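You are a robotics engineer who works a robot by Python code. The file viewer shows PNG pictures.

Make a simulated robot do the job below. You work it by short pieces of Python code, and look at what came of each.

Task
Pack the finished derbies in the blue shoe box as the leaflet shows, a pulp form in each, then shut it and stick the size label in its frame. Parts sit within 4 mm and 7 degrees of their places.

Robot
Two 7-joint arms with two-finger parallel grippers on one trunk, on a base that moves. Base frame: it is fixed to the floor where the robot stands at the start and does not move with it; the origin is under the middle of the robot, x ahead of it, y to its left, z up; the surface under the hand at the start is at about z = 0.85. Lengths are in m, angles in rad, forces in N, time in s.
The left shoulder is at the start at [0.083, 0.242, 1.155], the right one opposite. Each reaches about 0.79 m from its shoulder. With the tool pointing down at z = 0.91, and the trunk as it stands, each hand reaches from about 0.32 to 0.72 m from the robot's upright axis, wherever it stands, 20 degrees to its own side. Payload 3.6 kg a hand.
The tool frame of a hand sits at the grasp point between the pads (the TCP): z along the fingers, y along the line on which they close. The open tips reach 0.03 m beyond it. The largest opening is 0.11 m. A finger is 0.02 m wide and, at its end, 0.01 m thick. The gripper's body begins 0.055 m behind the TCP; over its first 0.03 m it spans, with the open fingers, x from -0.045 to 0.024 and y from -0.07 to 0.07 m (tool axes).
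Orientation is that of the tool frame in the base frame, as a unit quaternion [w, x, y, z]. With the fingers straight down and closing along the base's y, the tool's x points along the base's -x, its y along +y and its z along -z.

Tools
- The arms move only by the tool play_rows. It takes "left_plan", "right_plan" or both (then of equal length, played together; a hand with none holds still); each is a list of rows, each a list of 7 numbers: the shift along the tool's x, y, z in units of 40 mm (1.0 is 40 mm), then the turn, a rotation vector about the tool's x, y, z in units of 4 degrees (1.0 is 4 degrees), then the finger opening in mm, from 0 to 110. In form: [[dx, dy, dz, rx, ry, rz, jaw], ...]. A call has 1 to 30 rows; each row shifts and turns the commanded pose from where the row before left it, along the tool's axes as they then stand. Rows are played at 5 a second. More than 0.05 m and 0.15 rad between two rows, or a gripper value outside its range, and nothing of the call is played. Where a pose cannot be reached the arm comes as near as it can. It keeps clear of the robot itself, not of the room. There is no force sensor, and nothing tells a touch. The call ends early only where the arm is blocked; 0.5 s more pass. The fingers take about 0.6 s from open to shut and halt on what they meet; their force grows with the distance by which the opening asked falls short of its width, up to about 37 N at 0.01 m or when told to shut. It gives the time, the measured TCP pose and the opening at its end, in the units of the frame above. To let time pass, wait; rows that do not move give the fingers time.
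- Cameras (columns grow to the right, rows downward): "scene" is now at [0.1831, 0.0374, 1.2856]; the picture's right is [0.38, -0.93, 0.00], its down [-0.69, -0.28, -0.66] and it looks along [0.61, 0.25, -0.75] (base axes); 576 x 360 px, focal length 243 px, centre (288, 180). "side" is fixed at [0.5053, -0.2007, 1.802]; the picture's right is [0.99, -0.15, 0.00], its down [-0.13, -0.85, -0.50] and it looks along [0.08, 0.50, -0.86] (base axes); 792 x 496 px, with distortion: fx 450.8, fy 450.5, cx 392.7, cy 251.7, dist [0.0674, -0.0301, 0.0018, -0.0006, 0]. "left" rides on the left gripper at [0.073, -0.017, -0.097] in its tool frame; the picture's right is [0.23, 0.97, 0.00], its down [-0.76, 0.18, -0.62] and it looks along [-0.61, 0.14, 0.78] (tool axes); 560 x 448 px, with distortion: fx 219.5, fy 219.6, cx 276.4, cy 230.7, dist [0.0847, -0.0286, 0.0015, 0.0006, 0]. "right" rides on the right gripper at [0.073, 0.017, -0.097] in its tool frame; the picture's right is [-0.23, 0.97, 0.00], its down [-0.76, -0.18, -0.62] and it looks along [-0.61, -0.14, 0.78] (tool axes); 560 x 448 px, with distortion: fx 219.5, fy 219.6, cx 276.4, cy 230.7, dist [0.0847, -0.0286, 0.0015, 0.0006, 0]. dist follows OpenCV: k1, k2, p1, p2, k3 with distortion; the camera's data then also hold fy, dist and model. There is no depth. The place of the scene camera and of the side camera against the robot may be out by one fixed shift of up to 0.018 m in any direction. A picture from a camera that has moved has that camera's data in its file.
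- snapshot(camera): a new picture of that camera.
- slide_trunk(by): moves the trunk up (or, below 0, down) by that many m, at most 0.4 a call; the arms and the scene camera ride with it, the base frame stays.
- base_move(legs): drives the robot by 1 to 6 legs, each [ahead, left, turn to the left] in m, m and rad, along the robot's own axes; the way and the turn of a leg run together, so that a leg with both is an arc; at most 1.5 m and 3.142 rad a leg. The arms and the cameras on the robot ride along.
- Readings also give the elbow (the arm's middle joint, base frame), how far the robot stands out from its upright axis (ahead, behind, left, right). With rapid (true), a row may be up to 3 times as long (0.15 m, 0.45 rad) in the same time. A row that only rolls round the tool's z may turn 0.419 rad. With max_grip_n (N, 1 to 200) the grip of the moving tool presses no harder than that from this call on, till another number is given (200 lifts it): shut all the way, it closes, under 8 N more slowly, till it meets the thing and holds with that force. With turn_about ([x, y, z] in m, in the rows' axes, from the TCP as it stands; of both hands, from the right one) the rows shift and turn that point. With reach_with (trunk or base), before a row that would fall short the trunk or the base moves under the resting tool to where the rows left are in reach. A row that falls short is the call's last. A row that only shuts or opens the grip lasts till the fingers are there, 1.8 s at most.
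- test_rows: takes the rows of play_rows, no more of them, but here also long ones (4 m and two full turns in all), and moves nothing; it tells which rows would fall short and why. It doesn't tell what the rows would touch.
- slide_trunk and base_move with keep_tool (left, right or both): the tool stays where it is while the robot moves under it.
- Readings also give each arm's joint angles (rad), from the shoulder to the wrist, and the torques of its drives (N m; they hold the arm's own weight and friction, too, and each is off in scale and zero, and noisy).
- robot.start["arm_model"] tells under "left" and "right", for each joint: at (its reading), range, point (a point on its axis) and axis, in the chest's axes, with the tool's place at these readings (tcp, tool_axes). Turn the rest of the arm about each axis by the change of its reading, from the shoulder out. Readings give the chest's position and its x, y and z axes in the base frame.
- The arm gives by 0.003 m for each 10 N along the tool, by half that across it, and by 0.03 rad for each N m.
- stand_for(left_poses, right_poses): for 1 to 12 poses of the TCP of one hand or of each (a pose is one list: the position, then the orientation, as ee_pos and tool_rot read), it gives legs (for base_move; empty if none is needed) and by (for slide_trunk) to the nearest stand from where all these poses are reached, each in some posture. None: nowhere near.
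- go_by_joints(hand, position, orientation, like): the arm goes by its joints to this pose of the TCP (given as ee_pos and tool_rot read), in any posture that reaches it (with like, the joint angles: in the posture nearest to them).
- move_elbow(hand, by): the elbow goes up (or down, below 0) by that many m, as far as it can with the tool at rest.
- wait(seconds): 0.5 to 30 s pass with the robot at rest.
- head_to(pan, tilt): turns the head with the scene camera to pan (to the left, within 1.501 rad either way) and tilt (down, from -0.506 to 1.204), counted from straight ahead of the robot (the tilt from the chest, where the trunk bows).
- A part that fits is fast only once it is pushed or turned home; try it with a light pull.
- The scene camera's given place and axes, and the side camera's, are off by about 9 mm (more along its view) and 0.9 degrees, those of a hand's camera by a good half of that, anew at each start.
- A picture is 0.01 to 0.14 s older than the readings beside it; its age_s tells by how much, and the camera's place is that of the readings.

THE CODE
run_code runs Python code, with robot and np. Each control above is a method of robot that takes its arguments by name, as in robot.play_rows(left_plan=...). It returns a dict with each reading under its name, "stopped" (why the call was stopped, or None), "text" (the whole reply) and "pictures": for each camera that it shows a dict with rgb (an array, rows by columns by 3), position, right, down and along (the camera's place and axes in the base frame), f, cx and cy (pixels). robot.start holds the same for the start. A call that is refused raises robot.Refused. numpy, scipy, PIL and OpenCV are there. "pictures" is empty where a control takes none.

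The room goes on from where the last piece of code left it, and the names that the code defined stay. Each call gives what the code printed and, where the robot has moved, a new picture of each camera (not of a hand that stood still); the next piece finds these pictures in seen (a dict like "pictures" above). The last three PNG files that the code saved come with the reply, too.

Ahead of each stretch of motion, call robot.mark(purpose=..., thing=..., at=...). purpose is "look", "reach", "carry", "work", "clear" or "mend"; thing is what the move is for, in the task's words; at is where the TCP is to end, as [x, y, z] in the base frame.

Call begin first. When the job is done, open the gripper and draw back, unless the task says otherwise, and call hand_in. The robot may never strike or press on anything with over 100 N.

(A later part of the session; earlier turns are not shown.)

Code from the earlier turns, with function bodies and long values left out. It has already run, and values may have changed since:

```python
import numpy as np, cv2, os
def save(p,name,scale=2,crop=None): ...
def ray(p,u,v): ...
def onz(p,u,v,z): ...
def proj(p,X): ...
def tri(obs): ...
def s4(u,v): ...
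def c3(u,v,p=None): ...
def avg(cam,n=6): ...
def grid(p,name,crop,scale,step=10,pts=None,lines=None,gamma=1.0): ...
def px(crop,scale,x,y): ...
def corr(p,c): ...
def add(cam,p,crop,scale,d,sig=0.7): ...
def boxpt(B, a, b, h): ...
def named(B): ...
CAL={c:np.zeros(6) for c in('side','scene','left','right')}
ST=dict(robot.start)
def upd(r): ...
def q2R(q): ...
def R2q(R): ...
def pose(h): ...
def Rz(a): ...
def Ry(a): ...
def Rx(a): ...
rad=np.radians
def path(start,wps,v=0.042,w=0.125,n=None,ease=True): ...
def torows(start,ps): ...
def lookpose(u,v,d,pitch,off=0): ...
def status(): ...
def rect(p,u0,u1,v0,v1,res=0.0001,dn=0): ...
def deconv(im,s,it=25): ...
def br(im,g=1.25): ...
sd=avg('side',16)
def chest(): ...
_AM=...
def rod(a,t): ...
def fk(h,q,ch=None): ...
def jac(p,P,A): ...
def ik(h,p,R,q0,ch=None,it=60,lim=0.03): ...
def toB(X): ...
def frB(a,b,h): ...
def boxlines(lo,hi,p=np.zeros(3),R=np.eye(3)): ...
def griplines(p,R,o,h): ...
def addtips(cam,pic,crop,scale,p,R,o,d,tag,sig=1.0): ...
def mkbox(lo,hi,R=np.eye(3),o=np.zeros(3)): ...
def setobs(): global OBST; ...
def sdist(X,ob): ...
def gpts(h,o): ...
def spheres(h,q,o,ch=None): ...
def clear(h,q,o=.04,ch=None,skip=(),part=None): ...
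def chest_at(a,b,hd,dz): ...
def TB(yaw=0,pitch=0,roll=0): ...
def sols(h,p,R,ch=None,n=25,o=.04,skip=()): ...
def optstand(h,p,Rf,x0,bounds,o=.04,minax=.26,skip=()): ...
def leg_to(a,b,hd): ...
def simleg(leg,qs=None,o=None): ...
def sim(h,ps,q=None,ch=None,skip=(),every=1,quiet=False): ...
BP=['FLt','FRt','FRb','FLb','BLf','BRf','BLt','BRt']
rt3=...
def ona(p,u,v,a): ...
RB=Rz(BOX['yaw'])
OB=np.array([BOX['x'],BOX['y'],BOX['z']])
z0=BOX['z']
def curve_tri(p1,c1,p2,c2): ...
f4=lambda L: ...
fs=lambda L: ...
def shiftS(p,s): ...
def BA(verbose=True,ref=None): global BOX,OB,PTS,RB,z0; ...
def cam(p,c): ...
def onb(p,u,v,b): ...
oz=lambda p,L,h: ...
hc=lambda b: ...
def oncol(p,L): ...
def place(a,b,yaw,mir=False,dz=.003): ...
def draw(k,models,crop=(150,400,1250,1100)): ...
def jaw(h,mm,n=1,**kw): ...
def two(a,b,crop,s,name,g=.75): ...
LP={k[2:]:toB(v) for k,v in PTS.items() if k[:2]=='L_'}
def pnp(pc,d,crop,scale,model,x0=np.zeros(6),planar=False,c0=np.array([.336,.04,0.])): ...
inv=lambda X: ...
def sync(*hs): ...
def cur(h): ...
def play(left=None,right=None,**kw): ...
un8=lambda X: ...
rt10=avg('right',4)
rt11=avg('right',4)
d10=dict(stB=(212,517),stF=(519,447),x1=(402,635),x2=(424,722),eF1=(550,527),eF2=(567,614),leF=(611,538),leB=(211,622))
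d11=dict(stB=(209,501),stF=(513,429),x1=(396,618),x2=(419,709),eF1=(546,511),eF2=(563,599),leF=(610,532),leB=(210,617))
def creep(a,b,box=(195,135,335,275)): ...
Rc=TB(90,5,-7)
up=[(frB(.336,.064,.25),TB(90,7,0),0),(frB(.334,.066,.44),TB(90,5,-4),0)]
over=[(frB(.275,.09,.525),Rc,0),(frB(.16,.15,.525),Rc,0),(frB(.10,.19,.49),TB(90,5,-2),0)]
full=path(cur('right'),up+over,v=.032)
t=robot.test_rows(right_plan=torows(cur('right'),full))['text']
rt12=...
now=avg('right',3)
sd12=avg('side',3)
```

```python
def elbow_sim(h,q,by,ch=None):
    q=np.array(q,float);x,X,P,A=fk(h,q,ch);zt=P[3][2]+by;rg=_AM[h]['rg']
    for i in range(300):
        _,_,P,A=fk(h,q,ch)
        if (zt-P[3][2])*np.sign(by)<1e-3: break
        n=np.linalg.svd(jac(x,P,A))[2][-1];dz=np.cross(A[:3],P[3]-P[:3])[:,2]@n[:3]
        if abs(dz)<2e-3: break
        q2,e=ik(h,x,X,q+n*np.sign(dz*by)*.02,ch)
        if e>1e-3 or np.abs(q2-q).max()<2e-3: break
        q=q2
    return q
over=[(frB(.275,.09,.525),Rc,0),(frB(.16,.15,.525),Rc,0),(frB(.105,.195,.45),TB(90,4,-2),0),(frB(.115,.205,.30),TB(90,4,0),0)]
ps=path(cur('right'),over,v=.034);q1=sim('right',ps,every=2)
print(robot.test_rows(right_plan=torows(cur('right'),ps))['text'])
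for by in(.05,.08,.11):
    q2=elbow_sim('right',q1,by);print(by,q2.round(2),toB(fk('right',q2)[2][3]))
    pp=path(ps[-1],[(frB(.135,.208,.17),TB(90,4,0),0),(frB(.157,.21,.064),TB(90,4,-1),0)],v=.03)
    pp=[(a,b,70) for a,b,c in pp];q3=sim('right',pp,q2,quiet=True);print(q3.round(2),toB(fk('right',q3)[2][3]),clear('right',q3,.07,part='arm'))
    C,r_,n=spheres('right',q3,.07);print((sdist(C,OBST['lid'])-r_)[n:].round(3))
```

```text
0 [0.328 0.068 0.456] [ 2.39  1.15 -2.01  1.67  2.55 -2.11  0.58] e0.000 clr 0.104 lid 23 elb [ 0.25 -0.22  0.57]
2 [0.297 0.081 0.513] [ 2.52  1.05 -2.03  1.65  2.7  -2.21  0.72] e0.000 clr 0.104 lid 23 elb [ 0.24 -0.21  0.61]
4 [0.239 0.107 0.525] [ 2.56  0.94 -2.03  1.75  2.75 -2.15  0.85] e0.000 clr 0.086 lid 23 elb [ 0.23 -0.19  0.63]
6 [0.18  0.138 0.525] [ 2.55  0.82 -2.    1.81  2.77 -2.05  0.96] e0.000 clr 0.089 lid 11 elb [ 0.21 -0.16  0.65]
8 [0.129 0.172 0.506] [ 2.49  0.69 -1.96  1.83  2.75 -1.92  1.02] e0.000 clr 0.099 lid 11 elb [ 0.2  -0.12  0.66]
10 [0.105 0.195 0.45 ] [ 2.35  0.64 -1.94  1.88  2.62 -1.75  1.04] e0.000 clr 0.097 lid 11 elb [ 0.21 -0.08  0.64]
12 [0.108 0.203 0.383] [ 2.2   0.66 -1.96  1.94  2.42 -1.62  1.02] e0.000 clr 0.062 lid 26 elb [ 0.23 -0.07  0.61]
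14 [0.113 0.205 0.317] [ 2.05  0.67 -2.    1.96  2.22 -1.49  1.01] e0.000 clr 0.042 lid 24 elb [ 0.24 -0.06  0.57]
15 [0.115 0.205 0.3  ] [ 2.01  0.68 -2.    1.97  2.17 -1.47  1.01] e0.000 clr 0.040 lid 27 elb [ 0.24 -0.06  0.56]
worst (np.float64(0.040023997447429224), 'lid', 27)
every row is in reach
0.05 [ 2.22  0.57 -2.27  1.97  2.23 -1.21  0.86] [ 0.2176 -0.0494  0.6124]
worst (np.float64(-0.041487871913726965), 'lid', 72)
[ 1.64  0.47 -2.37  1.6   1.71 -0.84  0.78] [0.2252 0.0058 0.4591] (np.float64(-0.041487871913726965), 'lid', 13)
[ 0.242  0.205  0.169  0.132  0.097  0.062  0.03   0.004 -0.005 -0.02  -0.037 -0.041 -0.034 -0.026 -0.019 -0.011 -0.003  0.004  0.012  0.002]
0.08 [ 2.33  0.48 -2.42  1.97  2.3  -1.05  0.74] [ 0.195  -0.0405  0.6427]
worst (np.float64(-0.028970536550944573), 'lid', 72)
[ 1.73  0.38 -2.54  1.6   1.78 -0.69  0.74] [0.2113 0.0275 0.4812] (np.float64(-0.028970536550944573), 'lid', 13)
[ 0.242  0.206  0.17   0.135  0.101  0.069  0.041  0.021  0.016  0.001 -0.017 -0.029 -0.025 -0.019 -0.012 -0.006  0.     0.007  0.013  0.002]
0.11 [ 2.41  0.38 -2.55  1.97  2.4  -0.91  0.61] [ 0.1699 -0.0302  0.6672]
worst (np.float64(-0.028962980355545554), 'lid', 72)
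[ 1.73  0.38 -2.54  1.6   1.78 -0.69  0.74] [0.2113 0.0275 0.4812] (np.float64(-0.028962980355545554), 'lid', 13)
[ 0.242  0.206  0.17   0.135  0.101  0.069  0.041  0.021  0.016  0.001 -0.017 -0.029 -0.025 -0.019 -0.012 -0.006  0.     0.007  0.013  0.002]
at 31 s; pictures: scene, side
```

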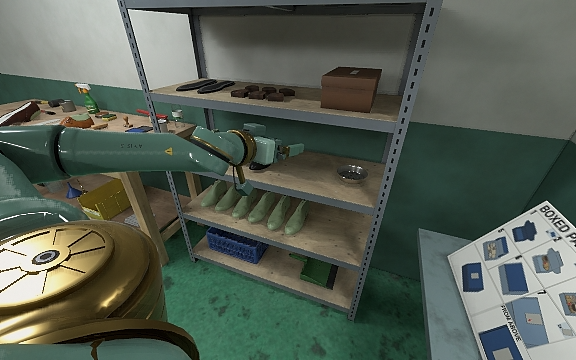

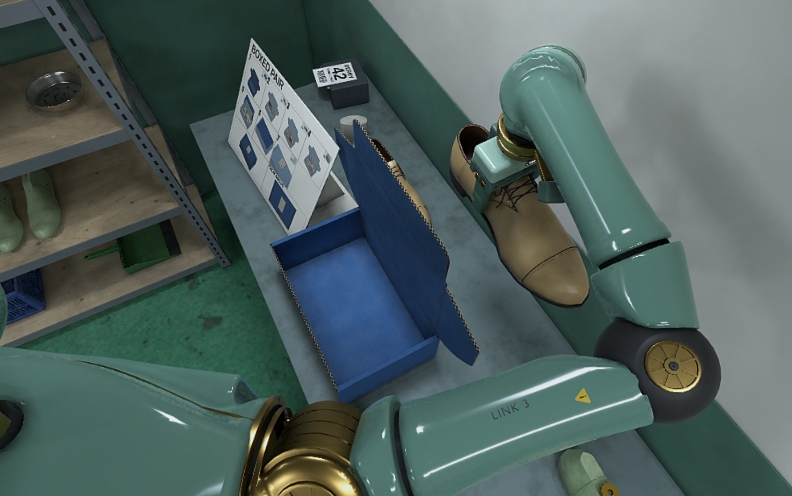

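```python
rt3c=cam(rt3,'right');sdc=cam(sd,'side')
print('R tongue',[toB(onz(rt3c,*a,z0+.1055)) for a in f4([(875,1270),(932,1266)])],toB(onz(sdc,*px((260,100),5,672,299),z0+.1055)),'toe',toB(onz(rt3c,*f4([(828,912)])[0],z0+.012)),'heel',toB(onz(rt3c,*f4([(920,1332)])[0],z0+.086)))
s1=cam(seen['scene'],'scene');print('shelf foot',tri([(s1,354,319),(sdc,228,265)]),toB(onz(s1,354,319,0)),toB(onz(s1,194,264,0)))
for hm in(-15,-25,-35,-45):
  for pit in(0,-10):
    res=optstand('left',frB(.347,.452,.06),lambda t:TB(90,pit),np.r_[1.53,0.51,-2.3,1.03,2.19,-0.78,2.5,-.27,.4,rad(hm),0,0,0],[(-.5,0),(.2,.6),(rad(hm),rad(hm)+1e-4),(0,1e-4),(0,1e-4)],minax=.20)
    ch=chest_at(*res.x[7:11]);q,e=ik('right',frB(.157,.21,.064),TB(90,4),[1.5,.5,-1.7,1.2,2,-1.2,-.3],ch)
    print(hm,pit,res.success,res.x[:7].round(2),res.x[7:].round(3),'| right',q.round(2),round(e,4),clear('right',q,.07,ch,part='arm'))
```

```text
R tongue [array([0.3574, 0.4433, 0.1055]), array([0.3251, 0.4486, 0.1055])] [0.355  0.4477 0.1055] toe [0.3423 0.2607 0.012 ] heel [0.3427 0.5473 0.086 ]
shelf foot (array([-0.0683,  0.896 ,  0.0053]), [0.01, 0.01]) [-0.1936  1.0128 -0.8491] [-1.3611  0.9871 -0.8491]
-15 0 True [ 1.43  0.33 -2.14  0.82  2.2  -1.16  2.6 ] [-0.263  0.369 -0.262  0.     0.     0.029] | right [ 1.35  0.24 -1.92  1.37  1.77 -1.26 -0.28] 0.0 (np.float64(-0.0010334741163214936), 'lid', 21)
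-15 -10 True [ 1.54  0.45 -2.42  0.94  2.57 -0.88  2.23] [-0.263  0.324 -0.262  0.     0.     0.039] | right [ 1.35  0.12 -1.93  1.32  1.78 -1.26 -0.21] 0.0 (np.float64(-0.0010144104149898484), 'lid', 21)
-25 0 True [ 1.49  0.51 -2.21  1.05  2.14 -1.07  2.78] [-0.263  0.419 -0.436  0.     0.     0.05 ] | right [ 1.32  0.1  -1.87  1.15  1.84 -1.31 -0.54] 0.0 (np.float64(-0.0010343749709056174), 'lid', 21)
-25 -10 True [ 1.59  0.6  -2.42  1.15  2.37 -0.77  2.46] [-0.263  0.391 -0.436  0.     0.     0.058] | right [ 1.32  0.05 -1.88  1.14  1.84 -1.31 -0.49] 0.0 (np.float64(-0.0010243121636850719), 'lid', 21)
-35 0 True [ 1.62  0.72 -2.42  1.28  2.11 -0.89  2.85] [-0.263  0.428 -0.611  0.     0.     0.06 ] | right [ 1.27 -0.15 -1.83  0.84  1.9  -1.37 -0.75] 0.0 (np.float64(-0.001029853586816544), 'lid', 21)
-35 -10 True [ 1.61  0.72 -2.42  1.28  2.21 -0.71  2.68] [-0.263  0.459 -0.611  0.     0.     0.071] | right [ 1.28 -0.11 -1.81  0.83  1.9  -1.38 -0.82] 0.0001 (np.float64(-0.0009081526821930822), 'lid', 21)
-45 0 False [ 1.61  0.84 -2.42  1.24  2.15 -0.9   2.85] [-0.292  0.479 -0.785  0.     0.     0.06 ] | right [ 1.25 -0.1  -1.75  0.88  1.78 -1.36 -0.85] 0.0865 (np.float64(0.07020210298100371), 'wF', 0)
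-45 -10 True [ 1.59  0.65 -2.42  1.19  2.26 -0.72  2.84] [-0.263  0.588 -0.785  0.     0.     0.078] | right [ 1.19 -0.15 -1.42  0.49  1.69 -1.47 -1.27] 0.0449 (np.float64(0.04622219691202408), 'lid', 21)
at 31 s; pictures: none, as the robot has not moved
```

```python
OBST['shelf']=mkbox((-1.4,.99,-.85),(-.18,1.4,1.2))
over=[(frB(.275,.09,.525),Rc,0),(frB(.16,.15,.525),Rc,0),(frB(.105,.195,.45),TB(90,4,-2),0),(frB(.108,.205,.33),TB(90,4,0),0)]
ps=path(cur('right'),over,v=.034);q=sim('right',ps,quiet=True)
S2=(-.265,.39,rad(-25));leg=leg_to(*S2);print(leg)
bx,by,bh=ST['robot x, y, heading'];ok=True
for i,s in enumerate(np.linspace(.001,1,41)):
    th=leg[2]*s;V=np.array([[np.sin(th),np.cos(th)-1],[1-np.cos(th),np.sin(th)]])/th
    xy=np.array([bx,by])+Rz(bh)[:2,:2]@V@np.array(leg[:2])*s;ab=toB([*xy,0]);ch=chest_at(ab[0],ab[1],bh+th-BOX['yaw'],0)
    q,e=ik('right',*ps[-1][:2],q,ch)
    if i%4==0: print(ab[:2].round(3),q.round(2),round(e,3),[(round(float(c[0]),3),c[1]) for c in(clear('left',ST['left_joint angles'],.11,ch),clear('right',q,.07,ch))])
```

```text
worst (np.float64(0.04702393626348743), 'lid', 26)
[0.11863187735583328, 0.4582058487981689, -1.385454941553301]
[-0.264 -0.046] [ 2.08  0.66 -1.99  1.97  2.26 -1.51  1.02] 0.0 [(0.364, 'shelf'), (0.047, 'lid')]
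[-0.292 -0.008] [ 2.04  0.63 -1.95  1.91  2.27 -1.53  0.89] 0.0 [(0.292, 'shelf'), (0.047, 'lid')]
[-0.314  0.034] [ 2.01  0.58 -1.91  1.86  2.28 -1.55  0.76] 0.0 [(0.23, 'shelf'), (0.047, 'lid')]
[-0.33   0.078] [ 1.98  0.54 -1.88  1.82  2.29 -1.57  0.64] 0.0 [(0.179, 'shelf'), (0.047, 'lid')]
[-0.34   0.125] [ 1.95  0.5  -1.84  1.78  2.3  -1.6   0.52] 0.0 [(0.141, 'shelf'), (0.047, 'lid')]
[-0.343  0.172] [ 1.92  0.46 -1.81  1.75  2.31 -1.62  0.41] 0.0 [(0.121, 'shelf'), (0.047, 'lid')]
[-0.34   0.219] [ 1.9   0.42 -1.78  1.72  2.32 -1.65  0.3 ] 0.0 [(0.152, 'shelf'), (0.047, 'lid')]
[-0.33   0.265] [ 1.88  0.38 -1.75  1.7   2.32 -1.67  0.2 ] 0.0 [(0.138, 'shelf'), (0.047, 'lid')]
[-0.314  0.31 ] [ 1.86  0.34 -1.72  1.69  2.33 -1.69  0.1 ] 0.0 [(0.09, 'shelf'), (0.047, 'lid')]
[-0.292  0.352] [ 1.84  0.31 -1.7   1.68  2.33 -1.72  0.01] 0.0 [(0.054, 'shelf'), (0.047, 'lid')]
[-0.265  0.39 ] [ 1.82  0.27 -1.67  1.68  2.34 -1.74 -0.08] 0.0 [(0.056, 'shelf'), (0.047, 'lid')]
at 31 s; pictures: none, as the robot has not moved
```

```python
def ridepose(p,R,S):
    """pose now that becomes (p,R) once the base stands at S"""
    bx,by,bh=ST['robot x, y, heading'];o=frB(S[0],S[1],0);o[2]=0;Q=Rz(bh-(BOX['yaw']+S[2]))
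    return np.array([bx,by,0])+Q@(p-o),Q@R
ch2=chest_at(*S2,0)
for yaw in(40,65,90):
    pL,RL=ridepose(frB(.20,.55,.40),TB(yaw,0),S2)
    pl2=path(cur('left'),[(pL,RL,100)]);print('yaw',yaw,len(pl2));qL=sim('left',pl2,every=4)
    pp=path((frB(.20,.55,.40),TB(yaw,0),100),[(frB(.32,.49,.36),TB(90,0),100),(frB(.343,.447,.2),TB(90,0),100),(frB(.343,.447,.06),TB(90,0),100)])
    sim('left',pp,qL,ch2,every=4)
```

```text
yaw 40 13
0 [-0.495  0.577  0.406] [ 1.44  2.05 -1.49  2.34  0.55 -0.86  1.66] e0.000 clr 0.372 shelf 22 elb [-0.74  0.2   0.5 ]
4 [-0.44   0.529  0.404] [ 1.33  1.8  -1.08  2.41  1.48 -1.64  1.91] e0.000 clr 0.430 shelf 10 elb [-0.71  0.27  0.5 ]
8 [-0.384  0.482  0.402] [ 1.39  1.44 -0.93  2.27  2.31 -2.38  2.59] e0.000 clr 0.444 wF 11 elb [-0.65  0.36  0.48]
12 [-0.335  0.44   0.4  ] [ 1.64  1.27 -1.19  2.1   2.75 -2.46  2.97] e0.000 clr 0.395 wF 11 elb [-0.6   0.39  0.49]
worst (np.float64(0.3724502672784342), 'shelf', 22)
0 [0.211 0.546 0.4  ] [ 1.7   1.25 -1.26  2.06  2.71 -2.43  2.97] e0.000 clr 0.082 wingL 11 elb [0.11 0.8  0.49]
4 [0.286 0.512 0.384] [ 2.14  1.04 -1.94  1.74  2.48 -1.97  2.97] e0.000 clr 0.085 wingL 23 elb [0.13 0.75 0.55]
8 [0.333 0.472 0.317] [ 2.2   0.76 -2.38  1.51  2.45 -1.47  2.94] e0.000 clr 0.054 wingL 19 elb [0.15 0.68 0.59]
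12 [0.343 0.447 0.16 ] [ 1.81  0.63 -2.36  1.34  2.24 -1.14  2.85] e0.000 clr 0.061 wingL 12 elb [0.18 0.63 0.5 ]
15 [0.343 0.447 0.06 ] [ 1.55  0.54 -2.33  1.11  2.19 -0.98  2.73] e0.000 clr 0.030 table 23 elb [0.18 0.6  0.43]
worst (np.float64(0.030040020874959387), 'table', 23)
yaw 65 15
0 [-0.496  0.578  0.406] [ 1.45  2.04 -1.51  2.34  0.53 -0.87  1.68] e0.000 clr 0.372 shelf 22 elb [-0.74  0.2   0.5 ]
4 [-0.448  0.537  0.405] [ 1.41  1.8  -1.19  2.43  1.34 -1.66  2.06] e0.000 clr 0.416 shelf 10 elb [-0.71  0.27  0.49]
8 [-0.401  0.496  0.403] [ 1.45  1.49 -1.04  2.32  2.13 -2.35  2.76] e0.000 clr 0.445 shelf 10 elb [-0.66  0.35  0.48]
12 [-0.353  0.455  0.401] [ 2.53  1.28 -2.19  2.15  2.47 -2.08  2.97] e0.000 clr 0.428 wF 11 elb [-0.62  0.36  0.55]
14 [-0.335  0.44   0.4  ] [ 2.62  1.2  -2.33  2.1   2.57 -1.93  2.97] e0.000 clr 0.410 wF 11 elb [-0.61  0.36  0.58]
worst (np.float64(0.37208742591285127), 'shelf', 22)
0 [0.218 0.542 0.399] [ 2.57  1.15 -2.32  2.03  2.55 -1.89  2.96] e0.000 clr 0.099 wingL 11 elb [0.08 0.8  0.58]
4 [0.327 0.483 0.345] [ 2.27  0.79 -2.38  1.55  2.49 -1.55  2.97] e0.000 clr 0.056 wingL 23 elb [0.14 0.69 0.6 ]
8 [0.343 0.447 0.196] [ 1.89  0.66 -2.35  1.38  2.28 -1.22  2.88] e0.000 clr 0.061 wingL 12 elb [0.18 0.64 0.52]
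12 [0.343 0.447 0.06 ] [ 1.55  0.54 -2.32  1.11  2.18 -0.99  2.73] e0.000 clr 0.030 table 23 elb [0.18 0.6  0.43]
worst (np.float64(0.03003936667706886), 'table', 23)
yaw 90 17
0 [-0.497  0.579  0.406] [ 1.46  2.04 -1.52  2.34  0.51 -0.88  1.7 ] e0.000 clr 0.372 shelf 22 elb [-0.74  0.2   0.49]
4 [-0.455  0.543  0.405] [ 1.47  1.8  -1.29  2.45  1.23 -1.69  2.19] e0.000 clr 0.407 shelf 10 elb [-0.71  0.27  0.49]
8 [-0.413  0.507  0.403] [ 1.52  1.51 -1.15  2.36  2.   -2.38  2.95] e0.000 clr 0.427 shelf 10 elb [-0.66  0.35  0.48]
10 [-0.393  0.489  0.402] [ 2.82  1.32 -2.52  2.24  2.13 -2.07  2.97] e0.015 clr 0.432 shelf 10 elb [-0.65  0.35  0.55]
11 [-0.382  0.48   0.402] [ 2.8   1.26 -2.52  2.17  2.21 -1.99  2.97] e0.026 clr 0.433 shelf 10 elb [-0.63  0.35  0.57]
12 [-0.372  0.471  0.401] [ 2.77  1.2  -2.52  2.09  2.3  -1.92  2.97] e0.036 clr 0.435 shelf 10 elb [-0.62  0.35  0.58]
13 [-0.361  0.462  0.401] [ 2.74  1.15 -2.52  2.03  2.39 -1.86  2.97] e0.045 clr 0.439 shelf 6 elb [-0.61  0.36  0.59]
14 [-0.351  0.454  0.401] [ 2.71  1.11 -2.52  1.97  2.48 -1.8   2.97] e0.053 clr 0.441 shelf 6 elb [-0.6   0.36  0.6 ]
15 [-0.34   0.445  0.4  ] [ 2.68  1.08 -2.52  1.92  2.56 -1.75  2.97] e0.061 clr 0.428 wF 11 elb [-0.59  0.36  0.6 ]
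16 [-0.335  0.44   0.4  ] [ 2.66  1.07 -2.52  1.9   2.6  -1.72  2.97] e0.065 clr 0.421 wF 23 elb [-0.59  0.37  0.6 ]
worst (np.float64(0.3717998794855719), 'shelf', 22)
0 [0.219 0.542 0.399] [ 2.63  1.03 -2.52  1.86  2.59 -1.7   2.97] e0.053 clr 0.099 leaf 22 elb [0.08 0.78 0.61]
1 [0.256 0.525 0.393] [ 2.57  0.94 -2.52  1.78  2.58 -1.64  2.97] e0.028 clr 0.086 wingL 23 elb [0.1  0.75 0.62]
2 [0.291 0.508 0.381] [ 2.5   0.84 -2.52  1.69  2.57 -1.57  2.97] e0.006 clr 0.068 wingL 23 elb [0.11 0.72 0.63]
4 [0.332 0.474 0.324] [ 2.26  0.72 -2.47  1.52  2.5  -1.43  2.9 ] e0.000 clr 0.055 wingL 19 elb [0.15 0.68 0.6 ]
8 [0.343 0.447 0.163] [ 1.86  0.6  -2.44  1.34  2.3  -1.09  2.81] e0.000 clr 0.061 wingL 12 elb [0.18 0.62 0.52]
11 [0.343 0.447 0.06 ] [ 1.58  0.51 -2.41  1.11  2.25 -0.94  2.7 ] e0.000 clr 0.030 table 23 elb [0.18 0.6  0.44]
worst (np.float64(0.030039461449519193), 'table', 23)
at 31 s; pictures: none, as the robot has not moved
```

```python
sync('left')
pL,RL=ridepose(frB(.20,.55,.40),TB(30,0),S2)
pr_=path(cur('right'),over,v=.034);pl2=path(cur('left'),[(pL,RL,100)],n=len(pr_))
t=robot.test_rows(right_plan=torows(cur('right'),pr_),left_plan=torows(cur('left'),pl2))['text'];print(t)
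if 'every row' in t:
    robot.mark(purpose='carry',thing='left derby',at=frB(.157,.21,.063).tolist())
    r=play(left=pl2,right=pr_);status()
    rt13=avg('right',2);P13=pose('right');two(rt12,rt13,(130,0,450,290),3,'b.png',.6)
    leg=leg_to(*S2);simleg(leg)
```

```text
every row is in reach
left err mm [-1.2 -0.3 -0.2] deg [0.05 0.36 0.11] open 0.1003
right err mm [ 1.1 -0.1 -0.8] deg [ 0.29 -0.12 -0.28] open 0.0699
left [-0.0181  0.3231  1.2489] open 0.1003 q [ 1.61  1.27 -1.19  2.11  2.69 -2.43  2.76] elbow [-0.2532, 0.1889, 1.3427]
right [0.4799 0.2459 1.1783] open 0.0699 q [ 2.06  0.66 -2.    1.97  2.22 -1.48  1.02] elbow [0.6867, 0.037, 1.4363]
t 35.2 base [0.2097, -0.113, 1.282] trunk [-0.44, 0.323] chest [0.2156, -0.096, 1.3338] [0.2852, 0.9572, -0.0485]
[-0.264 -0.046] [(0.39, 'wF'), (0.047, 'lid')]
[-0.287 -0.014] [(0.375, 'wF'), (0.044, 'lid')]
[-0.307  0.02 ] [(0.362, 'wF'), (0.044, 'lid')]
[-0.323  0.056] [(0.351, 'wF'), (0.045, 'lid')]
[-0.334  0.094] [(0.299, 'shelf'), (0.048, 'lid')]
[-0.341  0.133] [(0.251, 'shelf'), (0.053, 'lid')]
[-0.343  0.172] [(0.21, 'shelf'), (0.06, 'lid')]
[-0.341  0.211] [(0.177, 'shelf'), (0.069, 'lid')]
[-0.334  0.25 ] [(0.151, 'shelf'), (0.079, 'lid')]
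[-0.323  0.288] [(0.132, 'leaf'), (0.087, 'lid')]
[-0.308  0.324] [(0.11, 'leaf'), (0.096, 'lid')]
[-0.288  0.358] [(0.095, 'wingL'), (0.107, 'lid')]
[-0.265  0.39 ] [(0.076, 'wingL'), (0.119, 'lid')]
at 35 s; pictures: scene, right, left, side, b.png
```

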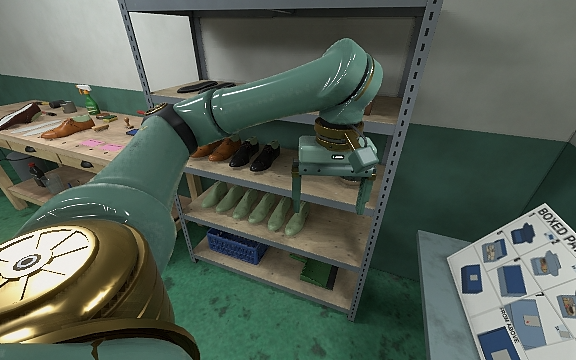

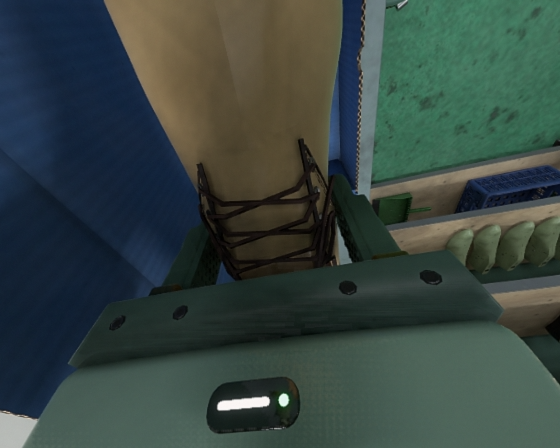

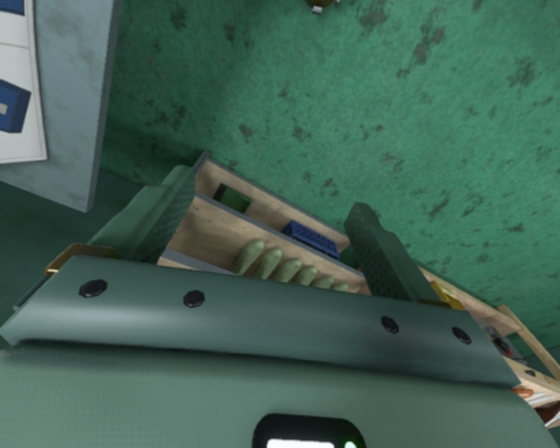

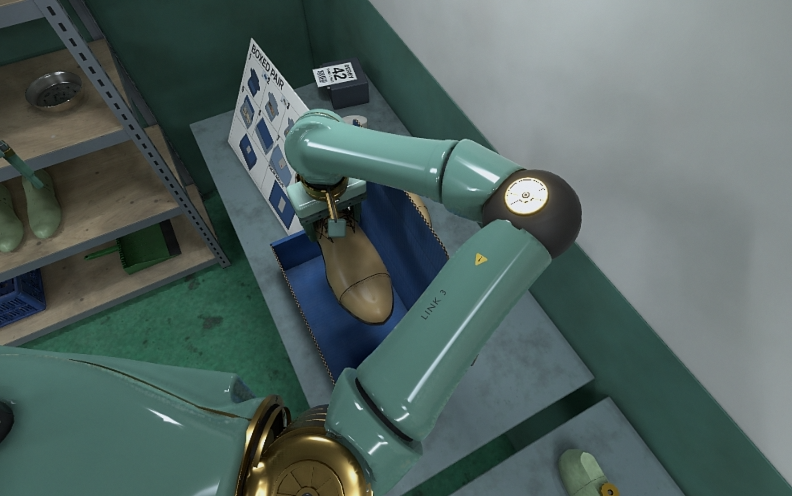

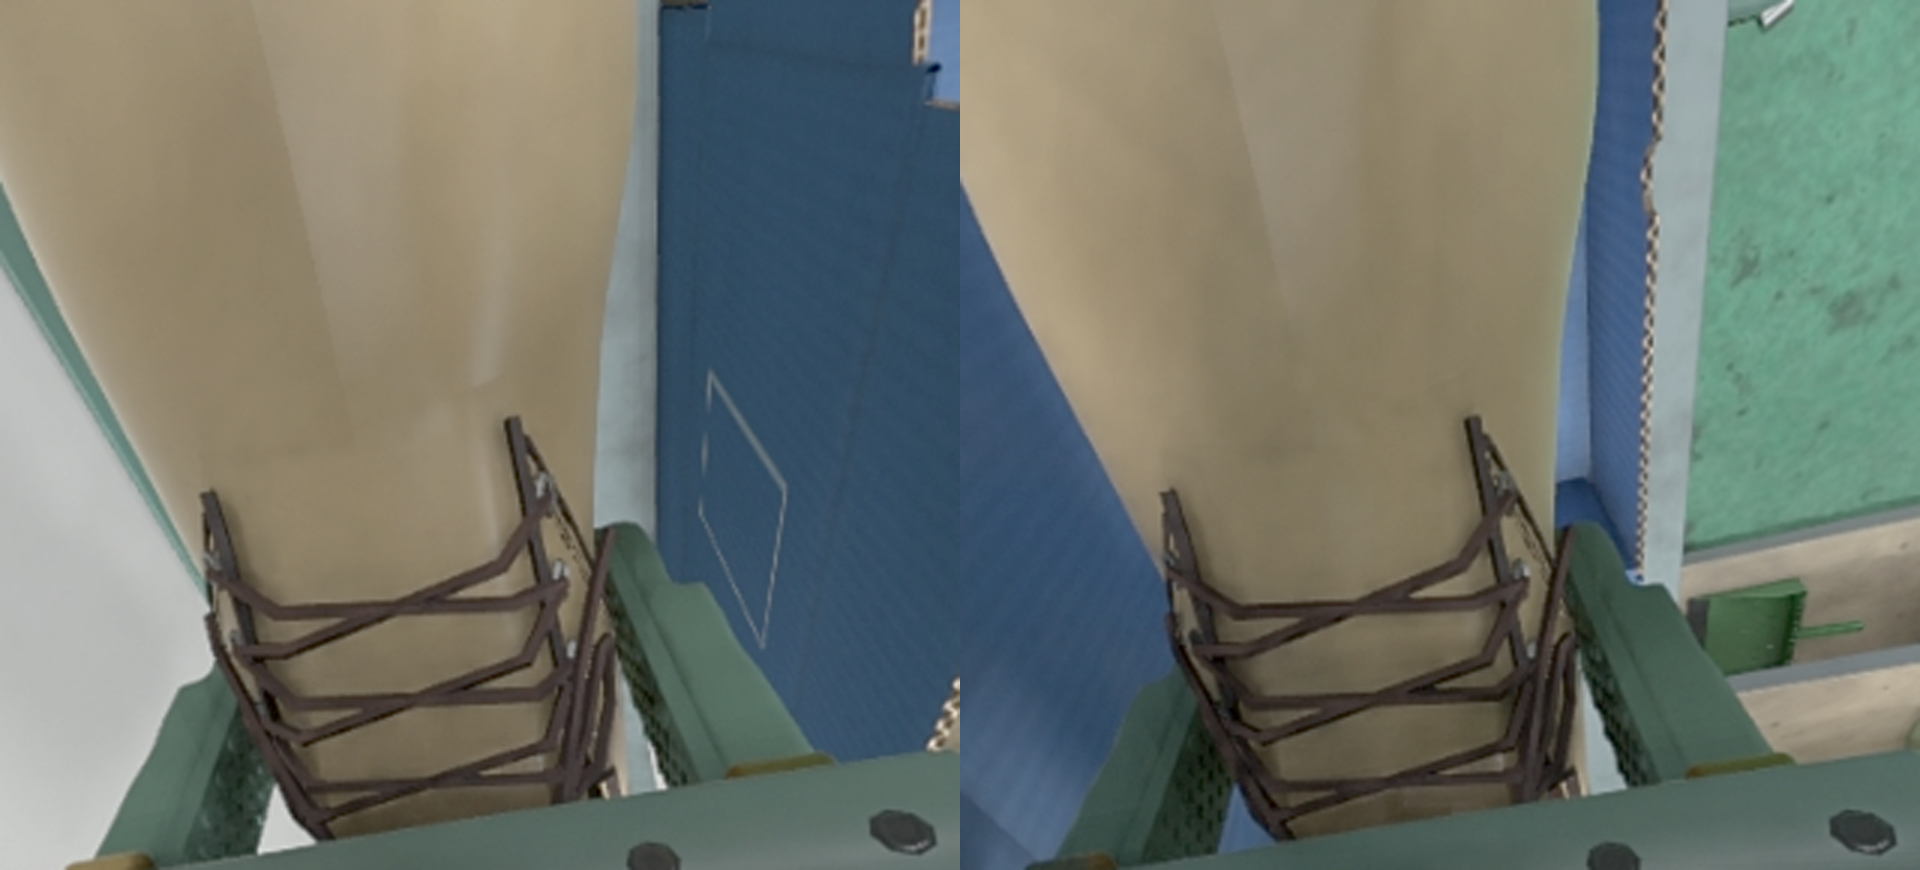

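```python
r=upd(robot.base_move(legs=[leg],keep_tool='right'));print(r['stopped'])
r=upd(robot.head_to(pan=-0.05,tilt=0.95));status();sync()
bx,by,bh=ST['robot x, y, heading'];print(toB([bx,by,0]),np.degrees(bh-BOX['yaw']),toB(pose('right')[0]),toB(pose('left')[0]))
sc14=avg('scene',8);rt14=avg('right',4);lf14=avg('left',8);sd14=avg('side',6);P14=dict(left=pose('left'),right=pose('right'))
grid(corr(sc14,CAL['scene']),'a.png',(60,0,500,360),4,0,gamma=.7,pts=[PTS[k] for k in BP+['lfBR','lfTR','gr','gb','g7','g4','form1','tabFR','lidL','wingL2']])
grid(corr(lf14,CAL['left']),'b.png',(0,0,560,300),3,0,gamma=.7,pts=[PTS[k] for k in BP+['lfBR','lfTR','lfTL','lfBL','gr','gb','g7','g4','lidL','wingL2']])
```

```text
None
left [0.448  0.6058 1.2485] open 0.1003 q [ 1.61  1.27 -1.19  2.11  2.69 -2.43  2.76] elbow [0.2694, 0.814, 1.345]
right [0.4791 0.2479 1.1781] open 0.0699 q [ 1.8   0.28 -1.68  1.69  2.3  -1.72 -0.09] elbow [0.375, -0.0386, 1.3869]
t 48.3 base [0.0646, 0.2954, -0.085] trunk [-0.448, 0.315] chest [0.0837, 0.2941, 1.3337] [0.9948, -0.0896, -0.0486]
[-0.2674  0.387  -0.8491] -23.94260973783524 [0.1089 0.2067 0.329 ] [0.1964 0.5551 0.3994]
Traceback (most recent call last):
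  File "code41", line 6, in <module>
    grid(corr(lf14,CAL['left']),'b.png',(0,0,560,300),3,0,gamma=.7,pts=[PTS[k] for k in BP+['lfBR','lfTR','lfTL','lfBL','gr','gb','g7','g4','lidL','wingL2']])
    ~~~~^^^^^^^^^^^^^^^^^^^^^^^^^^^^^^^^^^^^^^^^^^^^^^^^^^^^^^^^^^^^^^^^^^^^^^^^^^^^^^^^^^^^^^^^^^^^^^^^^^^^^^^^^^^^^^^^^^^^^^^^^^^^^^^^^^^^^^^^^^^^^^^^^^^^^^
  File "code4", line 13, in grid
    for u,v in proj(p,np.array(pts)): cv2.circle(im,T(u,v),3,(255,0,0),-1)
                                      ~~~~~~~~~~^^^^^^^^^^^^^^^^^^^^^^^^^^
cv2.error: OpenCV(4.12.0) :-1: error: (-5:Bad argument) in function 'circle'
> Overload resolution failed:
>  - Can't parse 'center'. Sequence item with index 0 has a wrong type
>  - Can't parse 'center'. Sequence item with index 0 has a wrong type
at 48 s; pictures: scene, left, side, a.png
```

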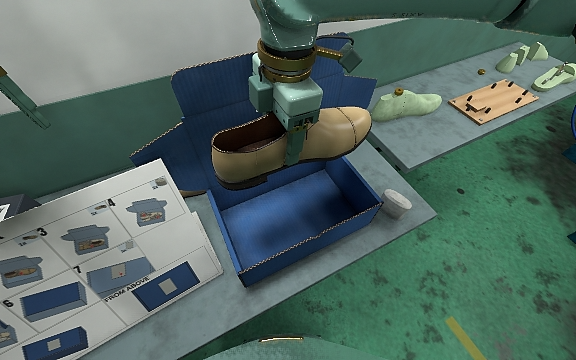

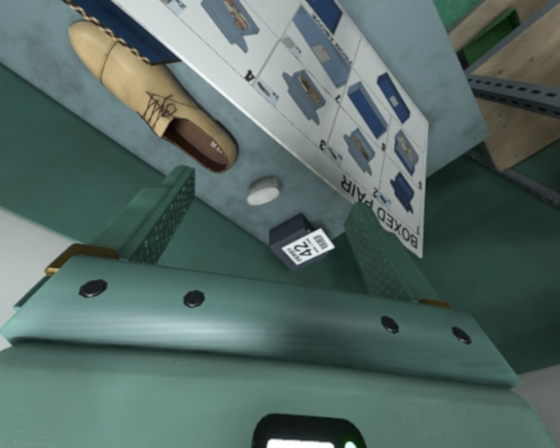

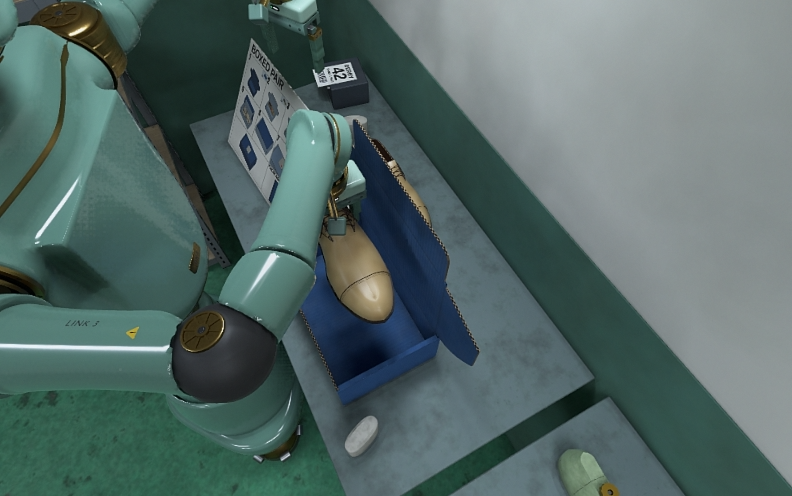

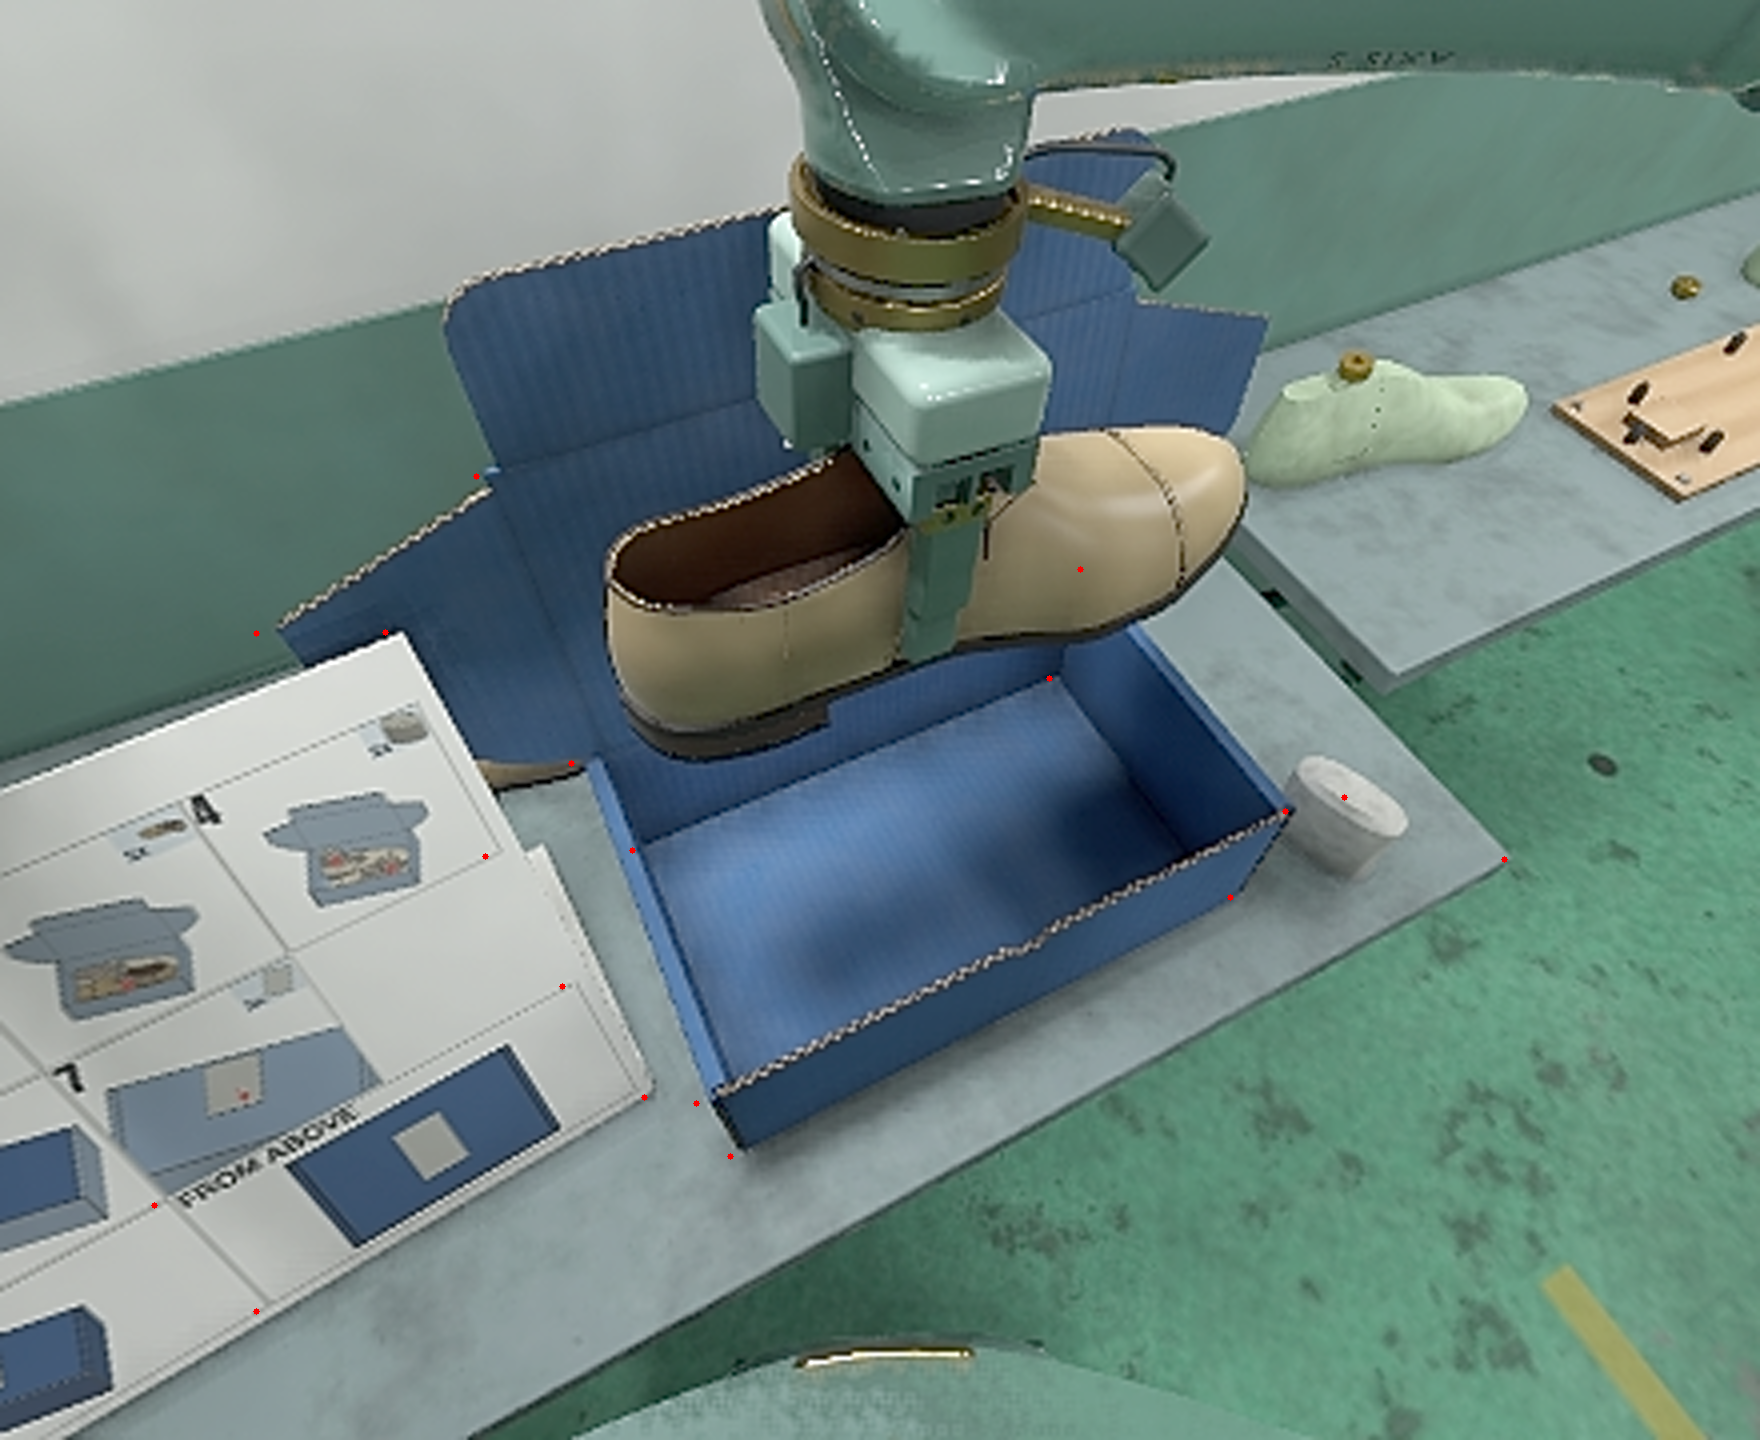

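```python
_grid=grid
def grid(p,name,crop,scale,step=10,pts=None,lines=None,gamma=1.0):
    if pts is not None:
        pts=[x for x in pts if (x-p['position'])@p['along']>.03 and np.linalg.norm(x-p['position'])<2.2*((x-p['position'])@p['along'])] or None
    _grid(p,name,crop,scale,step,pts,lines,gamma)
ALLP=BP+['lfBR','lfTR','lfTL','lfBL','gr','gb','g7','g4','lidL','wingL2','tabFL','FLf','FRf']
grid(corr(lf14,CAL['left']),'a.png',(40,0,500,290),4,0,gamma=.7,pts=[PTS[k] for k in ALLP])
grid(corr(rt14,CAL['right']),'b.png',(130,0,450,290),5,0,gamma=.6,pts=[PTS[k] for k in ALLP])
def boxwire():
    L,W,H,ts,tb=[BOX[k] for k in('L','W','H','ts','tb')]
    return boxlines((0,0,0),(W,L,H),OB,RB)+boxlines((tb,ts,tb),(W-tb,L-ts,H),OB,RB)
grid(cam(sd14,'side'),'c.png',(240,90,500,420),5,0,gamma=.7,lines=griplines(*pose('right'),.07,'right')[:12])
```

```text
at 48 s; pictures: a.png, b.png, c.png
```

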